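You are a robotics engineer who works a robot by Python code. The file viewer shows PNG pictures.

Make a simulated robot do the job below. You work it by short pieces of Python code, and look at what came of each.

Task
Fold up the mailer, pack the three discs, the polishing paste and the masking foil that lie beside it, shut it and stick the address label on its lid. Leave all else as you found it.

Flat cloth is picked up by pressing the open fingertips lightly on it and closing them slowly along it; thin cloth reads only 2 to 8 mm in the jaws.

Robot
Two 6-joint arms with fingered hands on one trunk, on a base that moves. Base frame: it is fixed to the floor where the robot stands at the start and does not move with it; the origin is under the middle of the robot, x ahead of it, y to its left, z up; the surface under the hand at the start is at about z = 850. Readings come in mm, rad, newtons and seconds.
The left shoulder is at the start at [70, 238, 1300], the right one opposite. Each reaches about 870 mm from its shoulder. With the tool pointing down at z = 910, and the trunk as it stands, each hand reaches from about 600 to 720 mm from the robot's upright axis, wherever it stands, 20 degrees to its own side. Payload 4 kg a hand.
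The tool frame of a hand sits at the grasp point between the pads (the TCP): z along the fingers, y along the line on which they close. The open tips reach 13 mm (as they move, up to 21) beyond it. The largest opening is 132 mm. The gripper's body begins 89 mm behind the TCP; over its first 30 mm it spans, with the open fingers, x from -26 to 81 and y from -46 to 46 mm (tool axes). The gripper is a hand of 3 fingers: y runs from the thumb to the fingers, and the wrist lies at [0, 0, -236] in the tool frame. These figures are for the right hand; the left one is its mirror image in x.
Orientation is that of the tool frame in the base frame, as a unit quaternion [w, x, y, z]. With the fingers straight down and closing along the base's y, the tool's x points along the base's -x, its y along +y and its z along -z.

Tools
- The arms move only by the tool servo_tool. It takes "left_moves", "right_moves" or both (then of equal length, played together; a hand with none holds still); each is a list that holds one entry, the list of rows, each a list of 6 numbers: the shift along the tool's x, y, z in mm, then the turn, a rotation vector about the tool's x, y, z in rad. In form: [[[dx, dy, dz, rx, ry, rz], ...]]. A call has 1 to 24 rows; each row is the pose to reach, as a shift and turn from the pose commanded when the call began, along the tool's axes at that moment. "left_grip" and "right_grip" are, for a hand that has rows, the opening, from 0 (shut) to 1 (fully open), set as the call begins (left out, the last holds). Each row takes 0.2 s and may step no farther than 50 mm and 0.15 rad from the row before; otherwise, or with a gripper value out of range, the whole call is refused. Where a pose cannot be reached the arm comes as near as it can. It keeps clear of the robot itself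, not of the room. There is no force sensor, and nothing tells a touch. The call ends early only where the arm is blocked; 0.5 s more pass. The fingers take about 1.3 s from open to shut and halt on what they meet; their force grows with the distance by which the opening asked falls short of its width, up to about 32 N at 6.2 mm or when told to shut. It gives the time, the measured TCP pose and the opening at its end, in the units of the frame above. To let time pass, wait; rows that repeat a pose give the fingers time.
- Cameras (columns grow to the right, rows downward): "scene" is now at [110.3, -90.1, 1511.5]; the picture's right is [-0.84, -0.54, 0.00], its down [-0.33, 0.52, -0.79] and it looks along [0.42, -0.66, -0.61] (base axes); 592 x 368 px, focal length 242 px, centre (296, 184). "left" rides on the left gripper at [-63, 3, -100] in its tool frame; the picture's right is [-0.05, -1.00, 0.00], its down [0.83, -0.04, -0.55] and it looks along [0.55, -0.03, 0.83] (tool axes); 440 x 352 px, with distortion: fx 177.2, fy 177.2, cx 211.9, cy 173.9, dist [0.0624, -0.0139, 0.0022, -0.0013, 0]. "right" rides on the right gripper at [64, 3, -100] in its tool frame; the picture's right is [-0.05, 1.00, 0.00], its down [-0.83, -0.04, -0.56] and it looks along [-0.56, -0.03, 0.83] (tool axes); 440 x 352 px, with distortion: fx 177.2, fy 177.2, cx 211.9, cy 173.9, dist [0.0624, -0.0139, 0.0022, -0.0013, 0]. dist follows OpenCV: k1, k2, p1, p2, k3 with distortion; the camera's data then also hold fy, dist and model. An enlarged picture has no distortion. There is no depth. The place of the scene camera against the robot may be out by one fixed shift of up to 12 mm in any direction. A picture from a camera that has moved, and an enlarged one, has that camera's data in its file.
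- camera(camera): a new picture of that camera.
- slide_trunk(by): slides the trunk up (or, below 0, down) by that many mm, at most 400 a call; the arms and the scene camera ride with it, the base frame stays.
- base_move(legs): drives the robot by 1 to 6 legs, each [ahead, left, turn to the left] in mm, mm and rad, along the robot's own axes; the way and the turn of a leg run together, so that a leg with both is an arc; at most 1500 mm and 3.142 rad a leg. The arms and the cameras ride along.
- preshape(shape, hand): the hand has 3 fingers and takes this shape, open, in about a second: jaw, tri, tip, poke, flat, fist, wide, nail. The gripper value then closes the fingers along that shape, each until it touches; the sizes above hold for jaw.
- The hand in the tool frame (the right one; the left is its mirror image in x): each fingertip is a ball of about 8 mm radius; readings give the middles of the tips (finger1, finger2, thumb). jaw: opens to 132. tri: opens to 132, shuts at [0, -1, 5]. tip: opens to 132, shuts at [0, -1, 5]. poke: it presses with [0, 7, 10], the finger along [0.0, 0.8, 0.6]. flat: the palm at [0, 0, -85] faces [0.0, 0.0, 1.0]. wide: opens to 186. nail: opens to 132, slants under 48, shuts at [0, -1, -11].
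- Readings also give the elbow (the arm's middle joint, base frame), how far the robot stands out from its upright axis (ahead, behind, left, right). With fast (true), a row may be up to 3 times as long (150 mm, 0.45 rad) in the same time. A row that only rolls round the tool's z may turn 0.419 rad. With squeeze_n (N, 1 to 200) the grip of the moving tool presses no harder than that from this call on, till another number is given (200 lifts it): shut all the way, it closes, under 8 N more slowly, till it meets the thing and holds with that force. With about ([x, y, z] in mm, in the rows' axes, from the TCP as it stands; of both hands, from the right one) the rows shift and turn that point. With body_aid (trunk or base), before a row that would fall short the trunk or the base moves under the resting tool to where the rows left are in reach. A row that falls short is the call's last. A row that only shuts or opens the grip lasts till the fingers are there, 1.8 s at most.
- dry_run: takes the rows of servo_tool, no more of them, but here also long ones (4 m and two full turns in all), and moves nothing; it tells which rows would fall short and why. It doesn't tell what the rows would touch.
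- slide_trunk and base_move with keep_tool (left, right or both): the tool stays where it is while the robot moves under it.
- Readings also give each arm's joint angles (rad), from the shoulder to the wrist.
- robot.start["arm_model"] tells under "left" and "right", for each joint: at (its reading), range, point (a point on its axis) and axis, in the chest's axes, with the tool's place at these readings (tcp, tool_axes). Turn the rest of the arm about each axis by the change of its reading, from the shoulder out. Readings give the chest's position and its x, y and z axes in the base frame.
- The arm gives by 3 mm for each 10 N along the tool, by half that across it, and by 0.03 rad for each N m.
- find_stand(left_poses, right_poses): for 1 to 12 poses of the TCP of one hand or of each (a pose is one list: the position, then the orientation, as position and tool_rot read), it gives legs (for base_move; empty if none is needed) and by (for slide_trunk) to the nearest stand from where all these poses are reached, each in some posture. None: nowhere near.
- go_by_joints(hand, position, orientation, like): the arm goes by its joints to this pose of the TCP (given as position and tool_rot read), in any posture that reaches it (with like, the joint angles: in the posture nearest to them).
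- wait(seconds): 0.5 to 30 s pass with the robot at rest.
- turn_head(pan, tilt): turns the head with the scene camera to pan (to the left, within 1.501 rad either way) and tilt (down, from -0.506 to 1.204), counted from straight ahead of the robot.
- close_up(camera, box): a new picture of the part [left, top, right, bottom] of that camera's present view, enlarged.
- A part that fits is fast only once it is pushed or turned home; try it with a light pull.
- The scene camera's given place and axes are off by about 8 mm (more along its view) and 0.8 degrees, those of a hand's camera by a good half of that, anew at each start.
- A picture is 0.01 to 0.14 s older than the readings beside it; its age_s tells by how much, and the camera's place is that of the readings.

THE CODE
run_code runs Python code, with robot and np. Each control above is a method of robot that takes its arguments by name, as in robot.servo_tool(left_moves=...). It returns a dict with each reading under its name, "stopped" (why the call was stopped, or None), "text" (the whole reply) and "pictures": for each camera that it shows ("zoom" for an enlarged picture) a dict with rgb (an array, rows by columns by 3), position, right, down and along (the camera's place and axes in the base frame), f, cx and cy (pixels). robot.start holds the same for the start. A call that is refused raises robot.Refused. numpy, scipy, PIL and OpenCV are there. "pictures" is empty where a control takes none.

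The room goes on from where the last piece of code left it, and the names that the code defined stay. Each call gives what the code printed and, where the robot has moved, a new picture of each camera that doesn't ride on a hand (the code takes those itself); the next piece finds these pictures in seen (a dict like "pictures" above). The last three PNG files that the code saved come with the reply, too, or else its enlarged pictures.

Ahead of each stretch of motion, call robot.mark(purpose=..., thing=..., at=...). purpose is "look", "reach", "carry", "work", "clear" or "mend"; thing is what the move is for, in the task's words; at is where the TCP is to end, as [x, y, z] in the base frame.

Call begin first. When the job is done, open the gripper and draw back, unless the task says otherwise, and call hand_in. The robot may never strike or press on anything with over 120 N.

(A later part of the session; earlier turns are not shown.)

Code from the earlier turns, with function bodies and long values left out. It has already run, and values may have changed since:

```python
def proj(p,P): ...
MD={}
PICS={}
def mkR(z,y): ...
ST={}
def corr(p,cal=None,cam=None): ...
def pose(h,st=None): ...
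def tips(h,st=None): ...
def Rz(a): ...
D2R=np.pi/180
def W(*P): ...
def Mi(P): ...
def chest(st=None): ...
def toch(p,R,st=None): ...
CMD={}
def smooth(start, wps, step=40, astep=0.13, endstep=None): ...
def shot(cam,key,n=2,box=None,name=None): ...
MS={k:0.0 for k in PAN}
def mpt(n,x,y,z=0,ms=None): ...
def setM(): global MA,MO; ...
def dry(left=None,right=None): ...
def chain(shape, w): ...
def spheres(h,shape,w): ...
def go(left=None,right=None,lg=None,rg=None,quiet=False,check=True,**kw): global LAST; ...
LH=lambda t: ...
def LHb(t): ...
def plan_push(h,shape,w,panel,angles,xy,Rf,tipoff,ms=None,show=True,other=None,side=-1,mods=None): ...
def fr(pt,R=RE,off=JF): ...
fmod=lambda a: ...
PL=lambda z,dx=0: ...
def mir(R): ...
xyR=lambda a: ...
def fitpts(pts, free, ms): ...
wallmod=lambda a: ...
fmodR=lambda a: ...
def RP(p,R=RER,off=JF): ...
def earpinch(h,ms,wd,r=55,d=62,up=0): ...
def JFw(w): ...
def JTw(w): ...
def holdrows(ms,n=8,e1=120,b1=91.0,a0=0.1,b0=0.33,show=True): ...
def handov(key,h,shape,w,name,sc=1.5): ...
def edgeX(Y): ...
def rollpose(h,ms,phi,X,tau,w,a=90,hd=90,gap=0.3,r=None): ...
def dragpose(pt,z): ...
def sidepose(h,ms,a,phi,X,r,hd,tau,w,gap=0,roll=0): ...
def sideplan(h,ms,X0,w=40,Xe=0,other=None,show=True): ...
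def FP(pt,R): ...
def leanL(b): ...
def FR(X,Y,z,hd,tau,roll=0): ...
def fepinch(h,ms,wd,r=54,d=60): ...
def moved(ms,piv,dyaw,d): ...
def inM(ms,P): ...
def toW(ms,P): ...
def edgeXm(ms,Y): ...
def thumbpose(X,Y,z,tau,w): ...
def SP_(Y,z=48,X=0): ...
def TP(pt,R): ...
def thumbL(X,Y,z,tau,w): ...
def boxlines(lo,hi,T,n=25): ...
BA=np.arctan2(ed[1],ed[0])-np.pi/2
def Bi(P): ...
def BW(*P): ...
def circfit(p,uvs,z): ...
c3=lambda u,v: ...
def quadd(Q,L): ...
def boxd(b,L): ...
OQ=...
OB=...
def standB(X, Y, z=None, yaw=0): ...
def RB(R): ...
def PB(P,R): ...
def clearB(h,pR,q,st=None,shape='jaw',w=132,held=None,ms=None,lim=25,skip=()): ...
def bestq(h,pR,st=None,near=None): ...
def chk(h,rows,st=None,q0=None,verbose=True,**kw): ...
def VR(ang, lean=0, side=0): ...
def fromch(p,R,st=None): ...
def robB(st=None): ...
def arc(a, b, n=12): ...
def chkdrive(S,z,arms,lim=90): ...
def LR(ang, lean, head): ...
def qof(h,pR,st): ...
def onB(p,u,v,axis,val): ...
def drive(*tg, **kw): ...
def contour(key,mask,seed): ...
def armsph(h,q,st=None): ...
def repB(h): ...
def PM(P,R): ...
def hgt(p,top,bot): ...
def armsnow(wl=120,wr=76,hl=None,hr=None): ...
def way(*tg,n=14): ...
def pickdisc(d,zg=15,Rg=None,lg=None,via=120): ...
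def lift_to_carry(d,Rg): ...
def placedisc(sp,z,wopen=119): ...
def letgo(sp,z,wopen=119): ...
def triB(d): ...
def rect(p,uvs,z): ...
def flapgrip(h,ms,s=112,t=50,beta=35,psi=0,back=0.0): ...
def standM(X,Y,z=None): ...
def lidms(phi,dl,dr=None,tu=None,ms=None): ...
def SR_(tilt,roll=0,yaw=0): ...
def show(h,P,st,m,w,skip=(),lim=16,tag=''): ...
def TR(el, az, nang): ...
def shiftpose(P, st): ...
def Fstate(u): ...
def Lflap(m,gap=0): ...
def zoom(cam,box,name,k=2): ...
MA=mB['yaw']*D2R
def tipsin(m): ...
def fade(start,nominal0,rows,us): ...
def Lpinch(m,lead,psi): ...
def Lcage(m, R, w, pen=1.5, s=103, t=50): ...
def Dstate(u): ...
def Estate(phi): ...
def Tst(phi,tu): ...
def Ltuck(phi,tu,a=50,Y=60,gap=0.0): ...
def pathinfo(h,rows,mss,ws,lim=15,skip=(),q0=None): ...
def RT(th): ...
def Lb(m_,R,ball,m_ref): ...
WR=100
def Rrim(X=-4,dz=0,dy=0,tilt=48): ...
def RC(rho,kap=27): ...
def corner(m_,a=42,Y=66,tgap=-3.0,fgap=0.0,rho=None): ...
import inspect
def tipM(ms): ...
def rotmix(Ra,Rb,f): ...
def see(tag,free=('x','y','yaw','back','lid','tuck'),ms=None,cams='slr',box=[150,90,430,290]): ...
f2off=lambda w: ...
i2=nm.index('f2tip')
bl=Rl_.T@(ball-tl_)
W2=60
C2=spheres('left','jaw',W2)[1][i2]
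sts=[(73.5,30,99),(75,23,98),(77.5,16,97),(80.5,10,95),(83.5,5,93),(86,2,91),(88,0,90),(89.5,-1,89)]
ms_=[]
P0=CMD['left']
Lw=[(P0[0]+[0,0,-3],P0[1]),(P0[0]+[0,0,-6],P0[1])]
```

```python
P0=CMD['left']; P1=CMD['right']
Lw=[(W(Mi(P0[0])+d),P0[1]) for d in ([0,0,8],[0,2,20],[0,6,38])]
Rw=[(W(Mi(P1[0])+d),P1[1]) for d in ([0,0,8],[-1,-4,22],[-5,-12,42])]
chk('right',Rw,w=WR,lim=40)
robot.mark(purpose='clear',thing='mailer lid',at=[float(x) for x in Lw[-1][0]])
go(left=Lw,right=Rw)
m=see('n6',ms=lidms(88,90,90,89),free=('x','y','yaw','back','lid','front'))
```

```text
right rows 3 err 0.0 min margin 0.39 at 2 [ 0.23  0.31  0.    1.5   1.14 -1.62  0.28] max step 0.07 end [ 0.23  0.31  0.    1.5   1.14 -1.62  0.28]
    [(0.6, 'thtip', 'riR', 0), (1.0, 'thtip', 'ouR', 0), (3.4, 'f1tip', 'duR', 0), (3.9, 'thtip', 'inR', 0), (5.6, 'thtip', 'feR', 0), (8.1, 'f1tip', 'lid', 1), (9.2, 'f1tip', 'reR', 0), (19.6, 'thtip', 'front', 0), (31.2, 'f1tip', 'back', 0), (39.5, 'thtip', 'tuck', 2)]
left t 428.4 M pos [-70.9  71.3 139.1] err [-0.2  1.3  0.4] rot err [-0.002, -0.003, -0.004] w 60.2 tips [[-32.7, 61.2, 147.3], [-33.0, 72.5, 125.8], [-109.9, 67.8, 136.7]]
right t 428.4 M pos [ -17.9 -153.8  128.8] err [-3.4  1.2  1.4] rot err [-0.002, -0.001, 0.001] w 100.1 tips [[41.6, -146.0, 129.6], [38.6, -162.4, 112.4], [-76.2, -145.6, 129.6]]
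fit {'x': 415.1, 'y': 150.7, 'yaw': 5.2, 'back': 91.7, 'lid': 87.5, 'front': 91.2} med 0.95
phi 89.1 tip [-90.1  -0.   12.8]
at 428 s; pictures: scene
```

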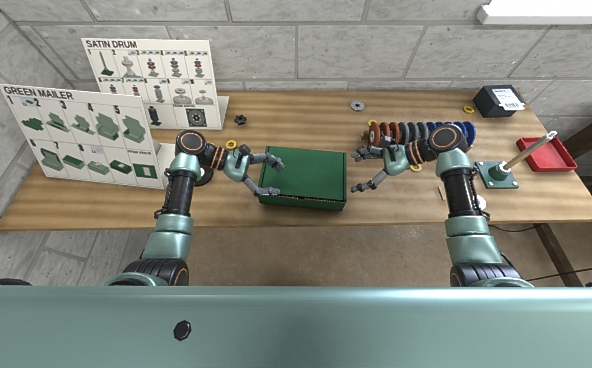

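View /workdir/runs/start0/a.png

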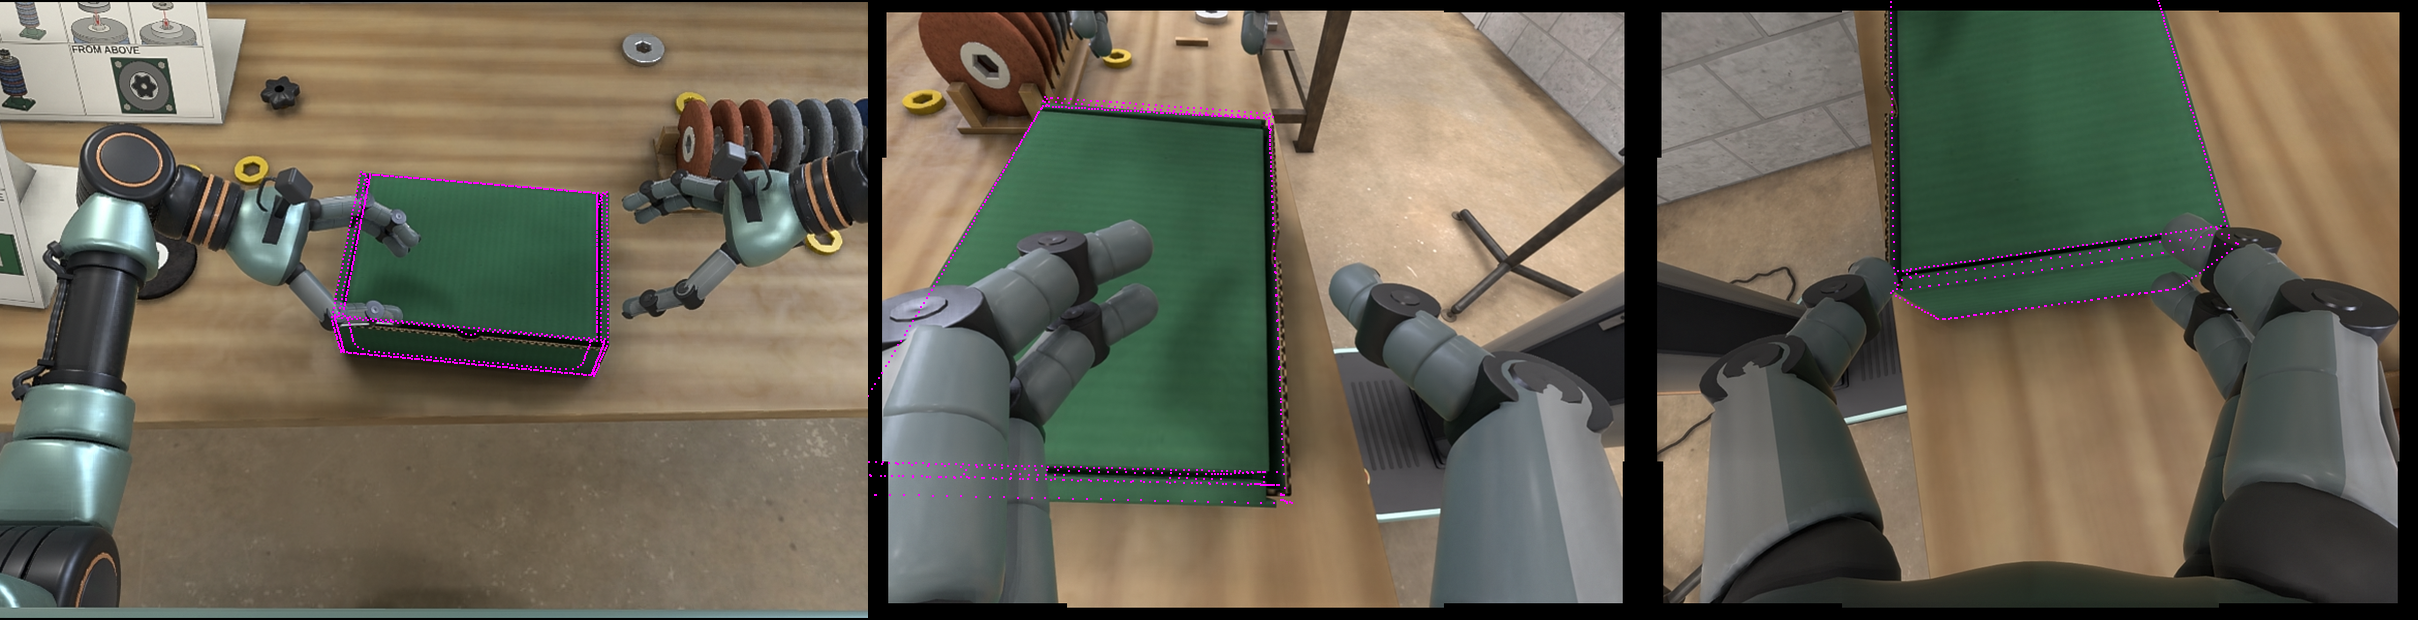

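```python
MS.update({k:m[k] for k in ('x','y','yaw','back','lid','front')}); MS['tuck']=89; MS['x']=416; setM()
print(MD['right']['rng'].round(2).tolist()); print(ST['stands out'],ST['trunk travel left (down, up)'],chest()[0],BA/D2R,MA/D2R)
for w in (0,24):
    nm,C,r_=spheres('right','jaw',w); print(w,[(n,c.round(0).tolist(),float(r)) for n,c,r in zip(nm,C,r_) if n[:2]!='f2'])
```

```text
[[-1.15, 2.97], [-0.4, 2.57], [0.0, 0.0], [0.03, 2.51], [-2.86, 2.86], [-2.01, 2.01], [-3.0, 3.0]]
[575.0, 259.0, 316.0, 404.0] [-846.0, 94.0] [-106.6   75.3 1400. ] 11.958887954810105 5.239363145368422
0 [('f1p', [12.0, 33.0, -98.0], 11.0), ('f1p', [12.0, 34.0, -92.0], 10.9375), ('f1p', [12.0, 35.0, -85.0], 10.875), ('f1p', [12.0, 36.0, -79.0], 10.8125), ('f1p', [12.0, 38.0, -72.0], 10.75), ('f1p', [12.0, 39.0, -66.0], 10.6875), ('f1p', [12.0, 40.0, -60.0], 10.625), ('f1p', [12.0, 41.0, -53.0], 10.5625), ('f1m', [12.0, 42.0, -47.0], 10.5), ('f1m', [12.0, 38.0, -42.0], 10.3), ('f1m', [12.0, 35.0, -37.0], 10.1), ('f1m', [12.0, 31.0, -32.0], 9.9), ('f1m', [12.0, 27.0, -27.0], 9.700000000000001), ('f1m', [12.0, 24.0, -22.0], 9.5), ('f1d', [12.0, 20.0, -17.0], 9.3), ('f1d', [12.0, 16.0, -13.0], 9.08), ('f1d', [12.0, 12.0, -8.0], 8.86), ('f1d', [12.0, 8.0, -4.0], 8.64), ('f1d', [12.0, 4.0, 0.0], 8.42), ('f1tip', [12.0, 0.0, 4.0], 8.2), ('thp', [0.0, -33.0, -98.0], 11.0), ('thp', [0.0, -34.0, -92.0], 10.9375), ('thp', [0.0, -35.0, -85.0], 10.875), ('thp', [0.0, -36.0, -79.0], 10.8125), ('thp', [0.0, -38.0, -72.0], 10.75), ('thp', [0.0, -39.0, -66.0], 10.6875), ('thp', [0.0, -40.0, -60.0], 10.625), ('thp', [0.0, -41.0, -53.0], 10.5625), ('thm', [0.0, -42.0, -47.0], 10.5), ('thm', [0.0, -38.0, -42.0], 10.3), ('thm', [0.0, -35.0, -37.0], 10.1), ('thm', [0.0, -31.0, -32.0], 9.9), ('thm', [0.0,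 -27.0, -27.0], 9.700000000000001), ('thm', [0.0, -24.0, -22.0], 9.5), ('thd', [0.0, -20.0, -17.0], 9.3), ('thd', [0.0, -16.0, -13.0], 9.08), ('thd', [0.0, -12.0, -8.0], 8.86), ('thd', [0.0, -8.0, -4.0], 8.64), ('thd', [0.0, -4.0, 0.0], 8.42), ('thtip', [0.0, 0.0, 4.0], 8.2), ('palm', [0.0, -20.0, -112.0], 28.0), ('palm', [0.0, -20.0, -130.0], 28.0), ('palm', [0.0, 0.0, -112.0], 28.0), ('palm', [0.0, 0.0, -130.0], 28.0), ('palm', [0.0, 20.0, -112.0], 28.0), ('palm', [0.0, 20.0, -130.0], 28.0), ('cam', [68.0, 3.0, -110.0], 18.0), ('cam', [45.0, 3.0, -125.0], 12.0), ('blk', [-38.0, 0.0, -130.0], 17.0), ('wrist', [0.0, 0.0, -160.0], 38.0), ('wrist', [0.0, 0.0, -190.0], 38.0), ('wrist', [0.0, 0.0, -236.0], 46.0)]
24 [('f1p', [12.0, 33.0, -98.0], 11.0), ('f1p', [12.0, 34.0, -92.0], 10.9375), ('f1p', [12.0, 36.0, -85.0], 10.875), ('f1p', [12.0, 37.0, -79.0], 10.8125), ('f1p', [12.0, 39.0, -72.0], 10.75), ('f1p', [12.0, 40.0, -66.0], 10.6875), ('f1p', [12.0, 42.0, -60.0], 10.625), ('f1p', [12.0, 43.0, -53.0], 10.5625), ('f1m', [12.0, 44.0, -47.0], 10.5), ('f1m', [12.0, 41.0, -41.0], 10.26), ('f1m', [12.0, 38.0, -35.0], 10.02), ('f1m', [12.0, 35.0, -29.0], 9.780000000000001), ('f1m', [12.0, 32.0, -23.0], 9.540000000000001), ('f1d', [12.0, 29.0, -17.0], 9.3), ('f1d', [12.0, 27.0, -12.0], 9.025), ('f1d', [12.0, 25.0, -6.0], 8.75), ('f1d', [12.0, 23.0, -1.0], 8.475), ('f1tip', [12.0, 20.0, 4.0], 8.2), ('thp', [0.0, -33.0, -98.0], 11.0), ('thp', [0.0, -34.0, -92.0], 10.9375), ('thp', [0.0, -36.0, -85.0], 10.875), ('thp', [0.0, -37.0, -79.0], 10.8125), ('thp', [0.0, -39.0, -72.0], 10.75), ('thp', [0.0, -40.0, -66.0], 10.6875), ('thp', [0.0, -42.0, -60.0], 10.625), ('thp', [0.0, -43.0, -53.0], 10.5625), ('thm', [0.0, -44.0, -47.0], 10.5), ('thm', [0.0, -41.0, -41.0], 10.26), ('thm', [0.0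, -38.0, -35.0], 10.02), ('thm', [0.0, -35.0, -29.0], 9.780000000000001), ('thm', [0.0, -32.0, -23.0], 9.540000000000001), ('thd', [0.0, -29.0, -17.0], 9.3), ('thd', [0.0, -27.0, -12.0], 9.025), ('thd', [0.0, -25.0, -6.0], 8.75), ('thd', [0.0, -23.0, -1.0], 8.475), ('thtip', [0.0, -20.0, 4.0], 8.2), ('palm', [0.0, -20.0, -112.0], 28.0), ('palm', [0.0, -20.0, -130.0], 28.0), ('palm', [0.0, 0.0, -112.0], 28.0), ('palm', [0.0, 0.0, -130.0], 28.0), ('palm', [0.0, 20.0, -112.0], 28.0), ('palm', [0.0, 20.0, -130.0], 28.0), ('cam', [68.0, 3.0, -110.0], 18.0), ('cam', [45.0, 3.0, -125.0], 12.0), ('blk', [-38.0, 0.0, -130.0], 17.0), ('wrist', [0.0, 0.0, -160.0], 38.0), ('wrist', [0.0, 0.0, -190.0], 38.0), ('wrist', [0.0, 0.0, -236.0], 46.0)]
at 428 s; pictures: none, as the robot has not moved
```

```python
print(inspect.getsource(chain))
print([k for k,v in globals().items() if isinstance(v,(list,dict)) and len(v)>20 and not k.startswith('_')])
seenw=[]
for k,p in PICS.items():
    s=p.get('state')
    if not s: continue
    for h in ('left','right'):
        if s[h+'_width']<9:
            P=pose(h,s); T=(np.array(tips(h,s))-P[0])@P[1]
            seenw.append((round(s['t']),h,s[h+'_shape'],round(s[h+'_width'],1),T.round(1).tolist(),k))
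done=set()
for x in seenw:
    if (x[0],x[1]) in done: continue
    done.add((x[0],x[1])); print(x)
```

```text
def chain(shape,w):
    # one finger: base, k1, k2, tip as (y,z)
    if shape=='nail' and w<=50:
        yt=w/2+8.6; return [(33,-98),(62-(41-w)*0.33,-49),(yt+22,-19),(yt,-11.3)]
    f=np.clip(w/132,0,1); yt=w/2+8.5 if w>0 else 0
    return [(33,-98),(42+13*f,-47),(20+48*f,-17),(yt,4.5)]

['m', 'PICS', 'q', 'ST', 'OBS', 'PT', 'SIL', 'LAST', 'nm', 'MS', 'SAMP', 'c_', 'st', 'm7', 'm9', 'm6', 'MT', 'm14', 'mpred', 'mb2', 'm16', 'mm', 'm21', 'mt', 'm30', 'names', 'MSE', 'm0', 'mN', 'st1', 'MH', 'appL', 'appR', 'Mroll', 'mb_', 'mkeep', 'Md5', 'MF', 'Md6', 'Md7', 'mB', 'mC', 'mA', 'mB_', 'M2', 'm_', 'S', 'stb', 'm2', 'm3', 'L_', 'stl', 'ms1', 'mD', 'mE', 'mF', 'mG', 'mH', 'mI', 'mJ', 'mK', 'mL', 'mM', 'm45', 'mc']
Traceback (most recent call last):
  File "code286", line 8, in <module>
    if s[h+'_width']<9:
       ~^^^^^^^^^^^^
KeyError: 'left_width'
at 428 s; pictures: none, as the robot has not moved
```

```python
seenw=[]
for k,p in PICS.items():
    s=p.get('state')
    if not s: continue
    for h in ('left','right'):
        if s.get(h+'_width',99)<9:
            P=pose(h,s); T=(np.array(tips(h,s))-P[0])@P[1]
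            seenw.append((round(s['t']),h,s.get(h+'_shape'),round(s[h+'_width'],1),T.round(1).tolist(),k))
done=set()
for x in seenw:
    if (x[0],x[1]) in done: continue
    done.add((x[0],x[1])); print(x)
```

```text
(10, 'right', 'poke', 0.0, [[12.2, 16.1, -17.3], [-11.8, 15.9, -18.6], [0.0, 26.0, -14.0]], 'Rpoke')
(46, 'right', 'jaw', 0.0, [[11.8, -1.9, 3.8], [-11.9, 0.8, 4.1], [-0.2, -1.2, 1.6]], 'S5')
(74, 'right', 'nail', 0.0, [[12.0, 4.4, -11.7], [-12.1, 4.7, -10.9], [0.1, -9.9, -13.3]], 'S13')
(77, 'right', 'nail', 0.0, [[11.8, 4.5, -11.1], [-12.1, 4.7, -10.9], [0.1, -9.9, -13.3]], 'S14')
(78, 'right', 'nail', 0.0, [[11.8, 4.5, -11.1], [-12.2, 4.2, -11.1], [-0.2, -10.0, -12.3]], 'S15')
(170, 'left', 'jaw', 1.1, [[-12.0, 6.6, 5.3], [12.0, 5.9, 4.8], [-0.5, -8.8, 2.9]], 'Sc7')
(173, 'left', 'jaw', 1.7, [[-12.3, 9.2, 5.6], [11.9, 7.8, 5.4], [-0.0, -5.7, 1.5]], 'Sc8')
(174, 'left', 'jaw', 1.9, [[-11.9, 7.7, 5.8], [11.9, 7.8, 5.4], [0.0, -5.7, 1.5]], 'Sc9')
(176, 'left', 'jaw', 1.9, [[-11.9, 7.7, 5.8], [11.9, 7.8, 5.4], [0.2, -6.4, 0.6]], 'Sd0')
(179, 'left', 'jaw', 1.9, [[-11.5, 6.7, 4.9], [11.9, 7.8, 5.4], [0.2, -6.4, 0.6]], 'Sd1')
(182, 'left', 'jaw', 1.7, [[-11.5, 6.7, 4.9], [11.9, 7.8, 5.4], [-0.8, -6.4, 2.1]], 'Sd2')
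(184, 'left', 'jaw', 1.8, [[-11.5, 6.7, 4.9], [11.9, 7.8, 5.4], [-0.8, -6.4, 2.1]], 'Sd3')
(186, 'left', 'jaw', 2.3, [[-11.5, 6.7, 4.9], [11.9, 7.8, 5.4], [-0.8, -6.4, 2.1]], 'Sd4')
(188, 'left', 'jaw', 1.3, [[-12.0, 6.3, 5.4], [12.2, 5.4, 3.5], [-0.1, -8.1, 3.1]], 'Sd5')
(189, 'left', 'jaw', 1.7, [[-12.2, 6.9, 4.1], [12.2, 5.4, 3.5], [-0.1, -8.1, 3.1]], 'Sd6')
(191, 'left', 'jaw', 2.8, [[-12.0, 7.9, 5.7], [11.9, 6.1, 3.1], [0.2, -7.1, 2.0]], 'Sd7')
(192, 'left', 'jaw', 2.0, [[-12.2, 9.0, 6.6], [12.2, 7.6, 5.4], [0.1, -5.9, 0.7]], 'Sd8')
(194, 'left', 'jaw', 1.3, [[-12.3, 8.8, 6.9], [12.2, 7.6, 5.4], [-0.2, -6.0, 1.8]], 'Sd9')
(196, 'left', 'jaw', 1.3, [[-12.3, 8.8, 6.9], [12.2, 7.6, 5.4], [-0.2, -6.0, 1.8]], 'Se0')
(198, 'left', 'jaw', 1.1, [[-12.3, 8.8, 6.9], [12.2, 7.6, 5.4], [0.6, -6.8, 1.3]], 'Se1')
(204, 'left', 'jaw', 0.1, [[-11.9, 7.4, 5.3], [12.1, 7.2, 4.7], [0.2, -7.4, 3.0]], 'Se3')
(206, 'left', 'jaw', 0.1, [[-11.9, 7.4, 5.3], [12.1, 7.2, 4.7], [0.2, -7.4, 3.0]], 'Se4')
(208, 'left', 'jaw', 0.1, [[-12.2, 7.8, 4.8], [12.1, 7.2, 4.7], [0.2, -7.4, 3.0]], 'Se5')
(212, 'left', 'jaw', 0.1, [[-12.2, 7.8, 4.8], [12.1, 7.2, 4.7], [0.2, -7.4, 3.0]], 'Se6')
(368, 'left', 'jaw', 0.0, [[-12.2, 1.1, 4.3], [11.8, 0.9, 4.6], [0.5, -4.3, 1.7]], 'Si0')
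(371, 'left', 'jaw', 0.0, [[-12.2, 1.1, 4.3], [11.8, 0.9, 4.6], [0.5, -4.3, 1.7]], 'Si1')
(376, 'left', 'jaw', 0.0, [[-12.2, 0.8, 4.5], [11.8, 0.9, 4.6], [0.3, -6.5, 3.5]], 'Si2')
(376, 'right', 'jaw', 0.1, [[11.8, 3.9, 4.2], [-12.5, 6.5, 5.6], [-0.2, -9.6, 4.4]], 'Si2')
(382, 'right', 'jaw', 0.1, [[12.6, 4.7, 3.7], [-12.5, 6.5, 5.6], [-0.2, -9.6, 4.4]], 'Si3')
(387, 'left', 'jaw', 0.0, [[-12.1, 6.3, 4.8], [11.3, 9.0, 4.6], [0.2, -5.1, 3.1]], 'Si4')
(387, 'right', 'jaw', 0.4, [[11.5, 5.7, 5.1], [-12.4, 4.6, 3.5], [0.2, -9.0, 4.2]], 'Si4')
(389, 'left', 'jaw', 0.0, [[-12.2, 6.7, 3.7], [11.3, 9.0, 4.6], [0.1, -7.2, 3.6]], 'Si5')
(389, 'right', 'jaw', 0.5, [[11.5, 5.7, 5.1], [-12.4, 4.6, 3.5], [0.2, -9.0, 4.2]], 'Si5')
(390, 'right', 'jaw', 0.5, [[11.5, 5.7, 5.1], [-12.4, 4.6, 3.5], [0.2, -9.0, 4.2]], 'Si6')
(392, 'right', 'jaw', 0.9, [[12.2, 5.8, 3.7], [-12.2, 7.3, 5.2], [-0.5, -9.6, 3.5]], 'Si7')
(394, 'right', 'jaw', 1.0, [[12.2, 5.8, 3.7], [-12.2, 7.3, 5.2], [0.3, -8.2, 4.7]], 'Si8')
(398, 'left', 'jaw', 0.0, [[-12.5, 2.2, 3.1], [11.8, 2.6, 3.0], [-0.5, -1.2, 0.2]], 'Si9')
(398, 'right', 'jaw', 0.0, [[12.4, 4.8, 3.6], [-12.2, 7.3, 5.2], [0.3, -8.2, 4.7]], 'Si9')
(399, 'left', 'jaw', 0.0, [[-12.5, 2.2, 3.1], [12.3, 0.3, 2.9], [-0.5, -1.2, 0.2]], 'Sj0')
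(399, 'right', 'jaw', 0.0, [[12.4, 4.8, 3.6], [-12.2, 7.3, 5.2], [0.3, -8.2, 4.7]], 'Sj0')
(401, 'left', 'jaw', 0.0, [[-12.5, 2.2, 3.1], [12.3, 0.4, 2.2], [-0.5, -1.2, 0.2]], 'Sj1')
(401, 'right', 'jaw', 0.0, [[12.2, 3.9, 3.9], [-13.0, 7.2, 5.3], [0.3, -8.2, 4.7]], 'Sj1')
(402, 'left', 'jaw', 0.0, [[-12.5, 2.2, 3.1], [11.9, 1.6, 3.5], [-0.5, -1.2, 0.2]], 'Sj2')
(402, 'right', 'jaw', 0.0, [[12.0, 4.7, 3.6], [-13.0, 7.2, 5.3], [0.3, -8.2, 4.7]], 'Sj2')
(409, 'left', 'jaw', 0.0, [[-12.5, 2.2, 3.1], [11.9, 1.6, 3.5], [-0.5, -1.2, 0.2]], 'Sj3')
(410, 'left', 'jaw', 0.0, [[-12.5, 2.2, 3.1], [11.9, 1.6, 3.5], [-0.5, -1.2, 0.2]], 'Sj4')
(411, 'left', 'jaw', 0.0, [[-12.5, 2.2, 3.1], [11.8, -0.1, 2.1], [-0.5, -1.2, 0.2]], 'Sj5')
(413, 'left', 'jaw', 0.0, [[-12.5, 2.2, 3.1], [12.3, 0.4, 3.2], [-0.5, -1.2, 0.2]], 'Sj6')
(414, 'left', 'jaw', 0.0, [[-12.5, 2.2, 3.1], [12.3, 0.4, 3.2], [-0.5, -1.2, 0.2]], 'Sj7')
at 428 s; pictures: none, as the robot has not moved
```

```python
LO=np.array([419.,-795,73.5]); LH=3.0
PZ=np.array([0,0,4.])
def HR(al,head):
    a=al*D2R; return Rz(head*D2R)@mkR([np.cos(a),0,-np.sin(a)],[np.sin(a),0,np.cos(a)])
def Lp(x,y,z,al):
    R=HR(al,LH); return PB(LO+Rz(LH*D2R)@np.array([x,y,z],float)-R@PZ,R)
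GP=[Lp(-45,0,16,15),Lp(15,0,1,15),Lp(32,0,65,30)]
res=[]
for X in (-330,-280,-230,-180,-130):
  for Y in (-250,-300,-350,-400,-450,-500,-560):
    for yaw in (0,-10,-20,-30):
        st=standB(X,Y,1400,yaw); ok=True; mg=9; q6=9; cl=(99,'','')
        for P in GP:
            g,q=qof('right',P,st)
            if q is None or g<0.15: ok=False;break
            mg=min(mg,g); q6=min(q6,-q[5]); c=[x for x in clearB('right',P,q,st,w=24,lim=99) if x[2] not in('disp','table','tray')]
            if c and c[0][0]<cl[0]: cl=c[0]
        if ok: res.append((X,Y,yaw,round(mg,2),round(q6,2),cl,qof('right',GP[1],st)[1].round(2)))
for r_ in res:
    if r_[4]>0.35 and r_[5][0]>30: print(r_)
```

```text
(-230, -350, -10, np.float64(0.38), np.float64(0.36), (69.1, 'fore60', 'spindle'), array([ 0.46,  0.24,  0.  ,  0.69,  2.05, -0.43, -1.96]))
(-180, -250, -10, np.float64(0.48), np.float64(0.51), (56.8, 'fore170', 'spindle'), array([ 0.5 ,  0.42,  0.  ,  0.51,  2.21, -0.63, -2.04]))
(-180, -300, -10, np.float64(0.5), np.float64(0.4), (65.8, 'fore60', 'spindle'), array([ 0.33,  0.36,  0.  ,  0.82,  2.09, -0.48, -1.88]))
(-180, -300, -20, np.float64(0.32), np.float64(0.53), (57.0, 'fore170', 'spindle'), array([ 0.61,  0.18,  0.  ,  0.46,  2.01, -0.59, -2.06]))
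(-180, -350, -20, np.float64(0.24), np.float64(0.47), (62.3, 'fore170', 'spindle'), array([ 0.45,  0.11,  0.  ,  0.75,  1.82, -0.48, -1.86]))
(-130, -250, -10, np.float64(0.51), np.float64(0.46), (61.7, 'fore85', 'spindle'), array([ 0.24,  0.48,  0.  ,  0.86,  2.23, -0.55, -1.9 ]))
(-130, -250, -20, np.float64(0.43), np.float64(0.59), (48.6, 'fore170', 'spindle'), array([ 0.5 ,  0.29,  0.  ,  0.59,  2.  , -0.65, -1.96]))
(-130, -300, -20, np.float64(0.37), np.float64(0.51), (55.7, 'fore170', 'spindle'), array([ 0.35,  0.23,  0.  ,  0.86,  1.85, -0.54, -1.79]))
(-130, -300, -30, np.float64(0.17), np.float64(0.63), (43.2, 'fore170', 'spindle'), array([ 0.6 ,  0.06,  0.  ,  0.5 ,  1.83, -0.63, -2.  ]))
(-130, -350, -20, np.float64(0.29), np.float64(0.45), (61.1, 'fore170', 'spindle'), array([ 0.25,  0.16,  0.  ,  1.03,  1.7 , -0.47, -1.67]))
(-130, -400, -20, np.float64(0.18), np.float64(0.42), (64.2, 'fore170', 'spindle'), array([ 0.17,  0.07,  0.  ,  1.15,  1.54, -0.42, -1.58]))
at 428 s; pictures: none, as the robot has not moved
```

```python
SDsp=(-145,-295,-20); stD=standB(*SDsp[:2],1400,SDsp[2])
Tr=Lp(-75,0,205,17)
print(qof('right',Tr,stD)); 
for P in GP: print(qof('right',P,stD),clearB('right',P,qof('right',P,stD)[1],stD,w=24,lim=60)[:4])
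TrN=shiftpose(Tr,stD); print('travel now B',Bi(TrN[0]).round(0))
R0c=CMD['right']; L0=CMD['left']
via=(R0c[0]*0.65+TrN[0]*0.35+[0,0,25],rotmix(R0c[1],TrN[1],0.3))
Rr=smooth(R0c,[via,TrN],step=40,astep=0.14)
Q=chk('right',Rr,w=100,lim=70)
Lt=(L0[0]+[0,0,75],L0[1]); Lr=[(L0[0]+(Lt[0]-L0[0])*min(1,(i+1)/5),L0[1]) for i in range(len(Rr))]
QL=chk('left',Lr,w=60,lim=70)
arms={'left':(*toch(*Lt),QL[-1],dict(w=60)),'right':(*toch(*TrN),Q[-1],dict(w=30))}
chkdrive(way(SDsp),1400,arms,lim=120)
rows=smooth(Tr,[Lp(-62,0,70,15),GP[0]],step=40); chk('right',rows,st=stD,q0=Q[-1],w=30,lim=70)
print(dry(left=Lr,right=Rr)['text'][:400])
```

```text
(np.float64(0.6949222520737672), array([ 0.05,  0.63,  0.  ,  1.82,  1.09, -0.6 , -0.44]))
(np.float64(0.4539972608846784), array([ 0.18,  0.31,  0.  ,  1.12,  1.79, -0.52, -1.61])) [(15.8, 'thm', 'tray'), (49.3, 'thm', 'table')]
(np.float64(0.36281117331107215), array([ 0.43,  0.22,  0.  ,  0.75,  1.89, -0.56, -1.86])) [(7.6, 'thtip', 'disp'), (15.6, 'thp', 'tray'), (34.3, 'thm', 'table')]
(np.float64(0.3734503287550765), array([ 0.43,  0.23,  0.  ,  1.15,  0.89, -0.72, -0.8 ])) [(38.5, 'thtip', 'disp'), (54.8, 'fore170', 'spindle')]
travel now B [ 240. -268.  278.]
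right rows 11 err 0.0 min margin 0.43 at 0 [ 0.22  0.36  0.    1.61  1.14 -1.58  0.27] max step 0.16 end [ 0.05  0.63  0.    1.82  1.09 -0.6  -0.44]
    [(59.9, 'thtip', 'riR', 0), (60.2, 'thtip', 'ouR', 0), (63.1, 'thtip', 'inR', 0), (63.6, 'thtip', 'lid', 0), (63.8, 'thtip', 'duR', 0), (66.8, 'thtip', 'feR', 0), (69.7, 'thtip', 'front', 0)]
left rows 11 err 0.0 min margin 0.20 at 0 [ 0.24  0.06  0.    1.47  1.17 -1.73  0.09] max step 0.05 end [ 0.26  0.07  0.    1.63  1.21 -1.8   0.27]
    [(45.5, 'f2tip', 'lid', 0), (60.0, 'thtip', 'tuck', 0), (62.4, 'thtip', 'front', 0), (62.6, 'f2d', 'duL', 0), (64.4, 'f2m', 'riL', 0), (64.6, 'f2m', 'inL', 0), (67.5, 'f2m', 'ouL', 0)]
left [(75.2, 'f2tip', 'wheels', 9), (98.3, 'elbow', 'lid', 10), (98.8, 'elbow', 'tuck', 10), (99.9, 'elbow', 'riR', 13), (100.1, 'elbow', 'duR', 13), (100.5, 'elbow', 'inR', 13)]
right [(45.2, 'palm', 'spindle', 9)]
right rows 5 err 0.0 min margin 0.45 at 4 [ 0.18  0.31  0.    1.12  1.79 -0.52 -1.61] max step 0.26 end [ 0.18  0.31  0.    1.12  1.79 -0.52 -1.61]
    [(15.2, 'thm', 'tray', 4), (48.8, 'thm', 'table', 4), (65.9, 'cam', 'spindle', 1), (66.1, 'f2tip', 'disp', 4)]
every row is in reach
left fingertips at the last pose, as now bent (base frame): [[378.0, 208.0, 1072.0], [377.0, 218.0, 1050.0], [301.0, 207.0, 1063.0]]
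right fingertips at the last pose, as now bent (base frame): [[579.0, -87.0, 1183.0], [592.0, -107.0, 1183.0], [556.0, -116.0, 1071.0]]
at 428 s; pictures: scene
```

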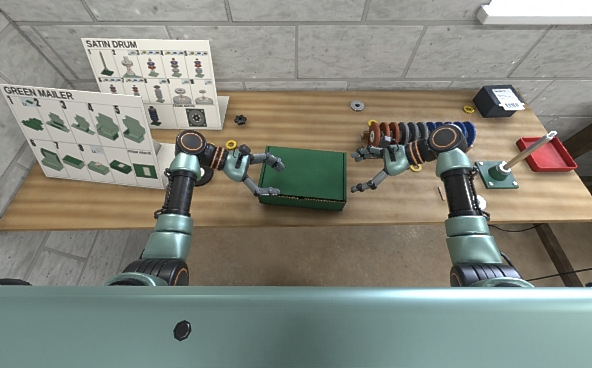

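```python
p=PICS['Ln6']; sc=p['rgb'].shape[0]/620
for u,v in [(1462,212),(1455,313),(1505,262),(1305,150)]:
    print(onB(p,(u-868)*sc,v*sc,2,-850).round(0))
Tr=Lp(-75,0,212,18); TrN=shiftpose(Tr,stD)
via=(R0c[0]*0.65+TrN[0]*0.35+[0,0,25],rotmix(R0c[1],TrN[1],0.3))
Rr=smooth(R0c,[via,TrN],step=40,astep=0.14)
Lr=[(L0[0]+(Lt[0]-L0[0])*min(1,(i+1)/6),L0[1]) for i in range(len(Rr))]
robot.mark(purpose='reach',thing='address label',at=[float(x) for x in Lp(15,0,1,18)[0]])
go(left=Lr,right=Rr,rg=30/132)
chkdrive(way(SDsp),1400,armsnow(60,30),lim=110)
```

```text
[-1215.  -922.  -850.]
[-913. -355. -850.]
[-1278.  -599.  -850.]
[ -492. -1435.  -850.]
left t 431.5 M pos [-72.4  69.4 214. ] err [-3.  -0.4  0.3] rot err [0.0, -0.002, -0.002] w 60.2 tips [[-34.2, 59.5, 222.2], [-34.5, 70.8, 200.7], [-111.4, 65.9, 211.6]]
right t 431.5 M pos [ 127.2 -275.   284.8] err [-0.  -1.9 -0.4] rot err [-0.002, 0.004, 0.005] w 29.6 tips [[133.0, -258.4, 304.6], [143.3, -280.0, 305.3], [123.4, -277.0, 260.5]]
left [(75.5, 'f2tip', 'wheels', 9), (96.8, 'elbow', 'lid', 10), (97.2, 'elbow', 'tuck', 10), (98.2, 'elbow', 'duR', 13), (98.3, 'elbow', 'riR', 13), (98.8, 'elbow', 'inR', 13)]
right [(54.5, 'palm', 'spindle', 9)]
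at 432 s; pictures: scene
```

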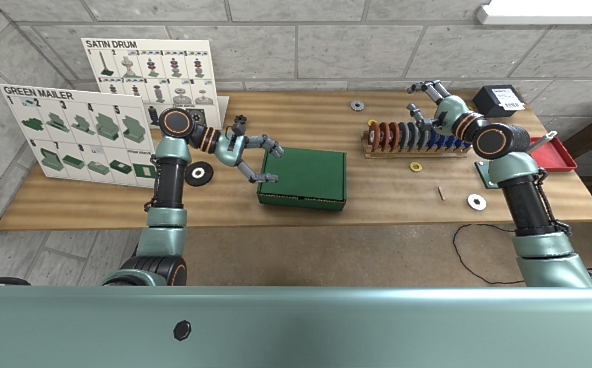

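```python
drive(SDsp)
q=shot('scene','SD0',2,name='a.png')
q=shot('right','RD0',2,name='b.png')
```

```text
legs [[297.6692, -299.032, -0.3281]] t 434.7 stand [-150.  -296.   -20.1] chest z 1400.2 []
at 435 s; pictures: scene, a.png, b.png
```

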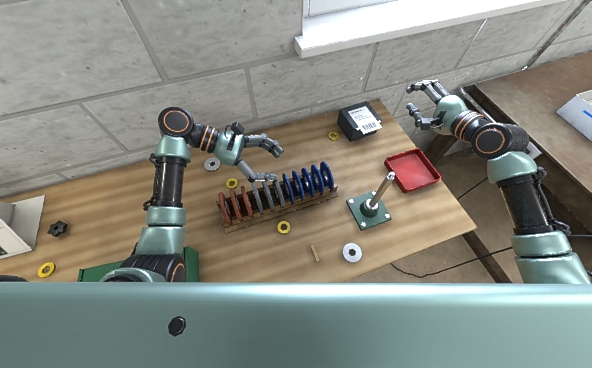

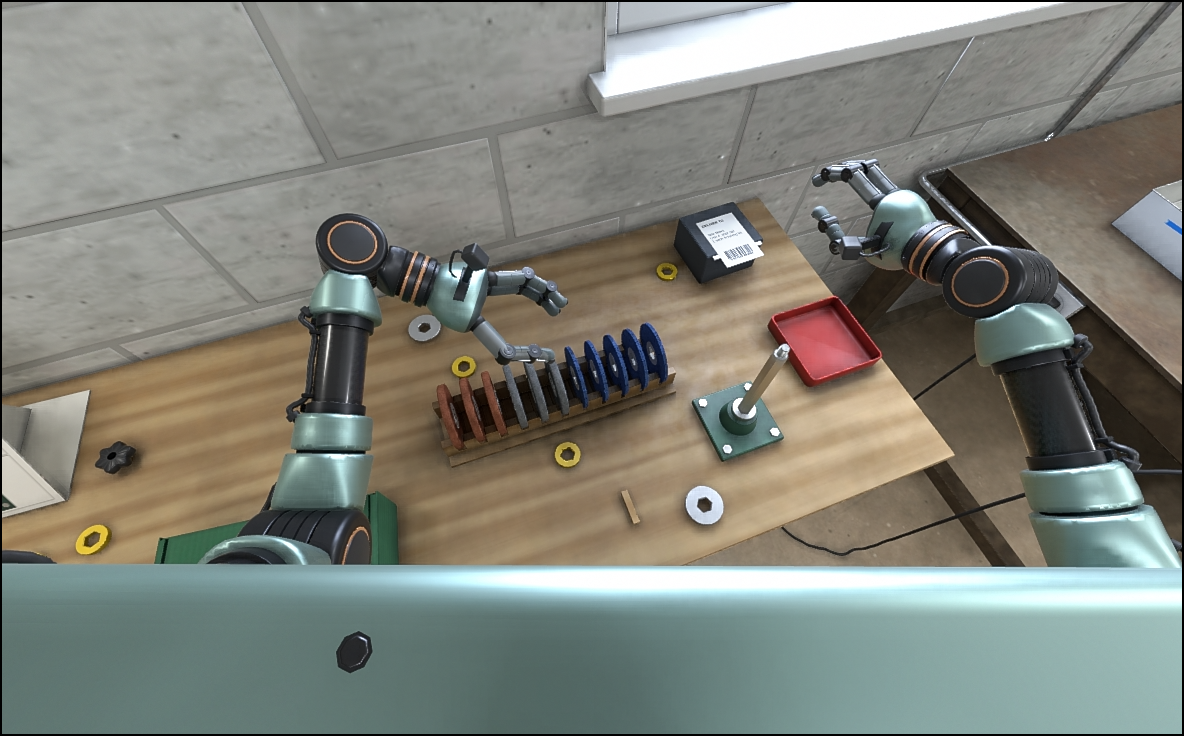

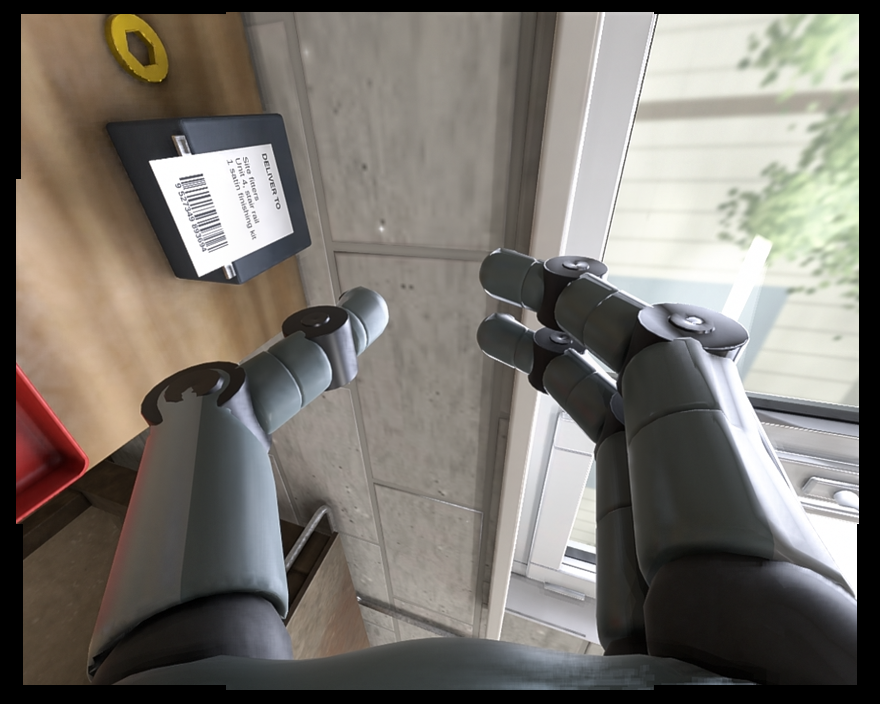

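View /workdir/runs/start0/a.png

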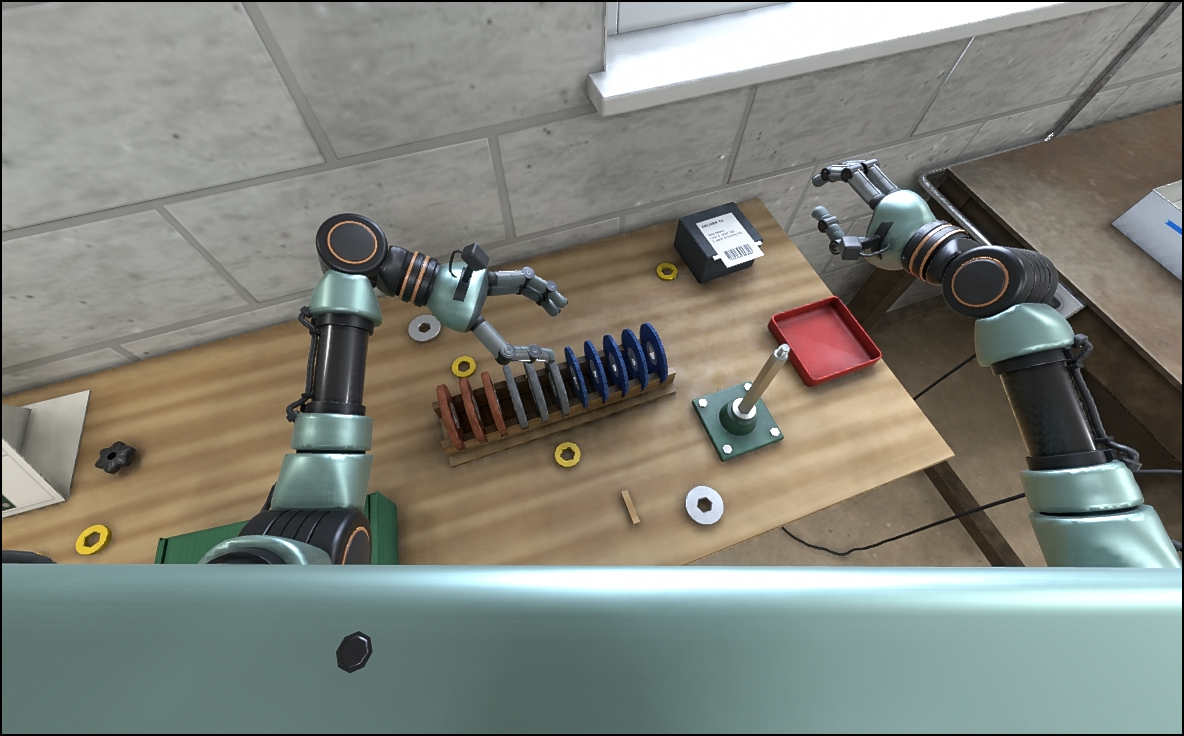

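View /workdir/runs/start0/b.png

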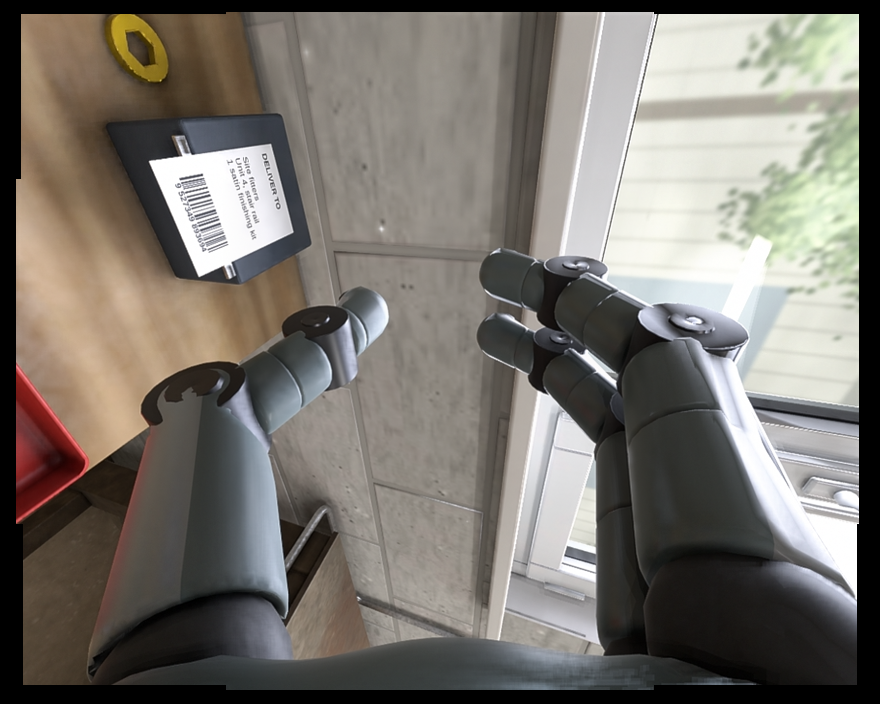

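```python
p=PICS['RD0']
cs={'nl':(148.5,160.5),'nr':(198,277),'fr':(293,233),'fl':(270.5,144.5)}
for k,(u,v) in cs.items(): print(k,onB(p,u,v,2,73.5).round(1))
Pre=Lp(-22,0,10,18)
rows=smooth(CMD['right'],[Lp(-60,0,80,18),Pre],step=38); chk('right',rows,w=30,lim=70)
```

```text
nl [ 420.9 -746.9   73.5]
nr [ 424.6 -824.3   73.5]
fr [ 541.6 -818.7   73.5]
fl [ 537.5 -741.3   73.5]
right rows 6 err 0.0 min margin 0.41 at 5 [ 0.28  0.27  0.    1.03  1.63 -0.53 -1.52] max step 0.23 end [ 0.28  0.27  0.    1.03  1.63 -0.53 -1.52]
    [(13.0, 'thm', 'tray', 5), (42.5, 'f2tip', 'disp', 5), (46.0, 'thm', 'table', 5), (67.3, 'cam', 'spindle', 1)]
at 435 s; pictures: none, as the robot has not moved
```

```python
LO=np.array([421.,-786,75.5]); LH=2.8
Pre=Lp(-26,0,11,18)
rows=smooth(CMD['right'],[Lp(-60,0,80,18),Pre],step=36); chk('right',rows,w=30,lim=70)
robot.mark(purpose='reach',thing='address label',at=[float(x) for x in Lp(15,0,1,18)[0]])
go(right=rows); repB('right')
q=shot('right','RD1',3,name='a.png')
q=shot('scene','SD1',4,box=[320,85,440,185],name='b.png')
```

```text
right rows 6 err 0.0 min margin 0.40 at 5 [ 0.25  0.26  0.    1.09  1.58 -0.51 -1.46] max step 0.23 end [ 0.25  0.26  0.    1.09  1.58 -0.51 -1.46]
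    [(20.3, 'thm', 'tray', 5), (46.0, 'f2tip', 'disp', 5), (49.0, 'thm', 'table', 5), (62.1, 'fore60', 'spindle', 5)]
right t 437.4 M pos [ 341.2 -771.6   89.1] err [ 2.9 -0.5  1.4] rot err [0.001, -0.001, -0.001] w 29.9 tips [[351.9, -757.9, 109.0], [354.5, -781.7, 109.7], [337.1, -772.3, 64.8]]
right B [ 394.1 -788.3   89.1] tips [[406.3, -775.9, 109.0], [406.1, -799.9, 109.7], [390.0, -788.5, 64.8]] w 29.9 q [0.24, 0.26, 0.0, 1.11, 1.56, -0.51, -1.44] chest z 1400.6
at 437 s; pictures: scene, a.png, b.png
```

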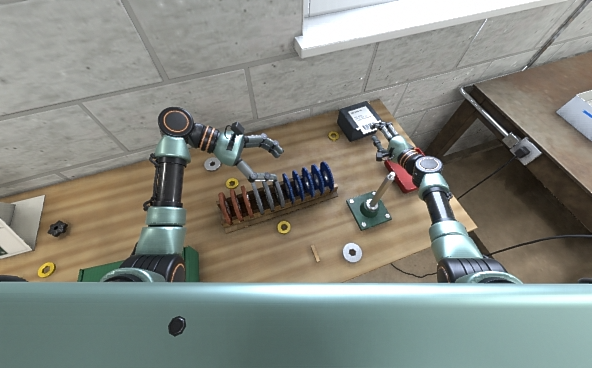

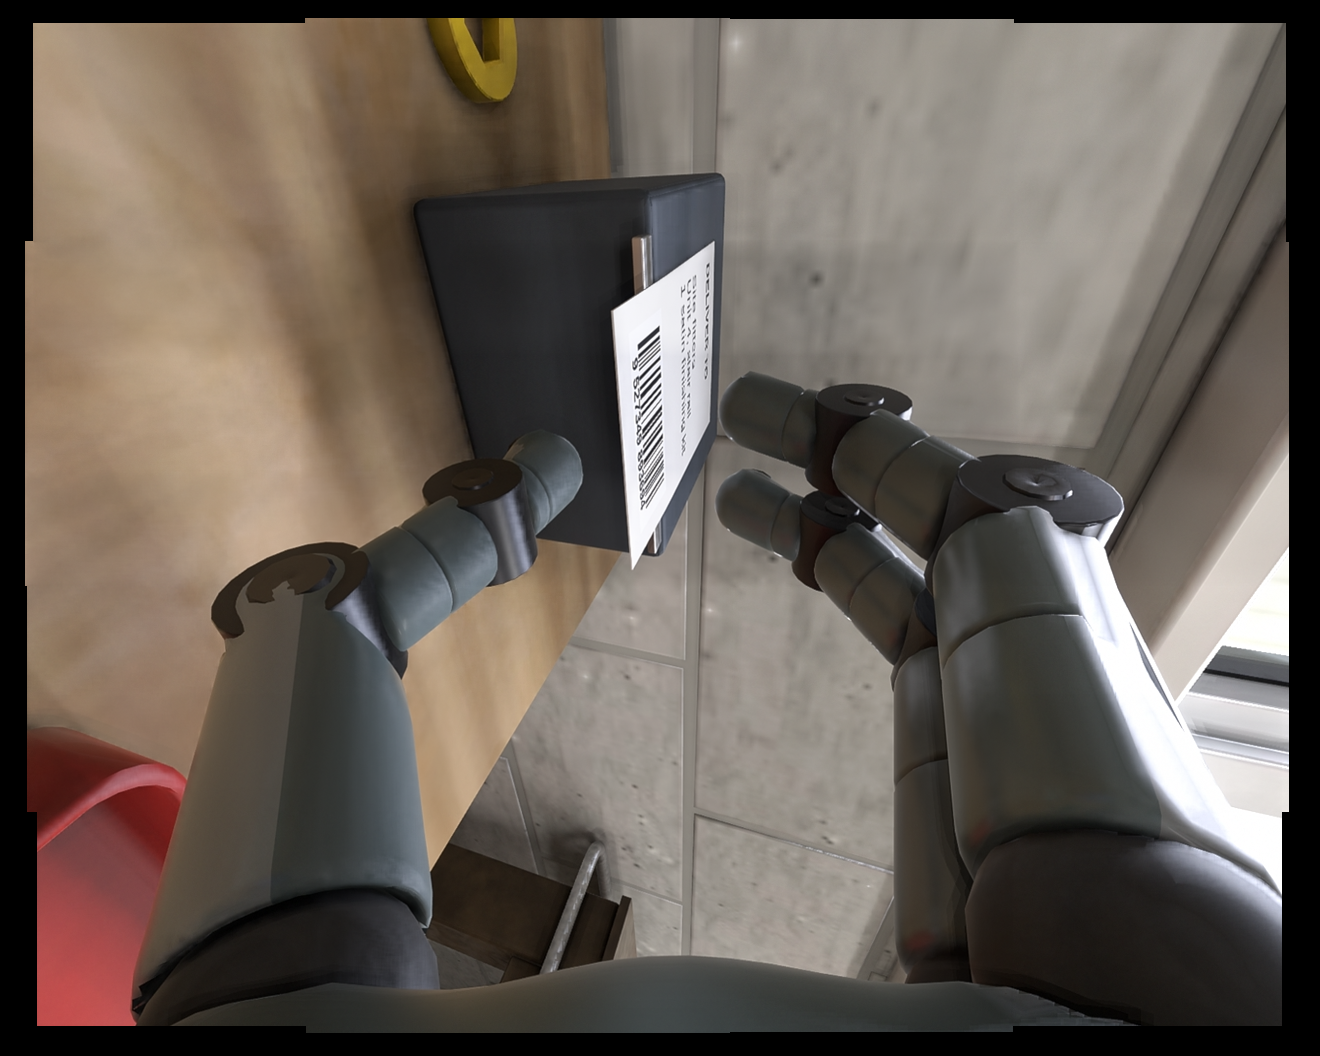

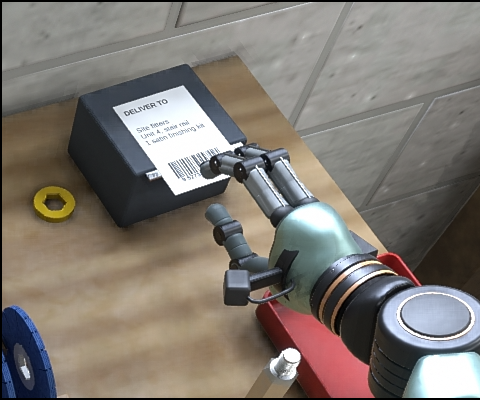

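```python
c1={'nl':(611.5,311),'nr':(632,569.5),'fl':(714.5,241)}
T={}
for k in c1: T[k]=triB({'RD0':cs[k],'RD1':c1[k]})
triB({'RD0':(173,138),'RD1':(633,238)})
triB({'RD0':(107,123),'RD1':(416,201)})
print(np.linalg.norm(T['nl']-T['nr']),np.linalg.norm(T['nl']-T['fl']))
```

```text
[ 413.8 -754.2   73.5] [0.6, 0.6]
[ 417.6 -829.3   73.5] [0.2, 0.2]
[ 526.7 -748.7   74.2] [0.2, 0.2]
[ 438.3 -742.    70.8] [0.1, 0.1]
[ 447.2 -731.2    1.9] [0.5, 0.5]
75.22291723918086 113.0983582820149
at 437 s; pictures: none, as the robot has not moved
```

```python
pc=corr(PICS['RD1']); print(proj(pc,np.array(tips('right'))).round(0))
LO=np.array([415.7,-791.8,73.5]); LH=2.85
OB['bar']=([438.3,-842,68],[448,-742,73]); OB['disp']=([447,-850,0],[558,-727,73])
G=Lp(13,0,0,18)
rows=smooth(CMD['right'],[Lp(-4,0,3,18),G],step=12); chk('right',rows,w=30,lim=30)
go(right=rows); repB('right')
q=shot('right','RD2',3,name='a.png')
```

```text
[[761. 426.]
 [756. 522.]
 [548. 489.]]
right rows 4 err 0.0 min margin 0.36 at 3 [ 0.4   0.22  0.    0.83  1.71 -0.53 -1.67] max step 0.09 end [ 0.4   0.22  0.    0.83  1.71 -0.53 -1.67]
    [(11.6, 'thm', 'tray', 1), (14.5, 'f2tip', 'bar', 3), (16.6, 'f2tip', 'disp', 3)]
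right t 439.2 M pos [ 374.  -769.2   76.3] err [1.9 1.8 1.6] rot err [0.001, -0.001, -0.002] w 29.9 tips [[384.8, -755.5, 96.2], [387.3, -779.3, 96.9], [370.0, -769.9, 52.0]]
right B [ 427.  -789.8   76.3] tips [[439.2, -777.4, 96.2], [439.0, -801.3, 96.9], [422.9, -790.0, 52.0]] w 29.9 q [0.39, 0.22, 0.0, 0.87, 1.68, -0.52, -1.64] chest z 1400.6
at 439 s; pictures: scene, a.png
```

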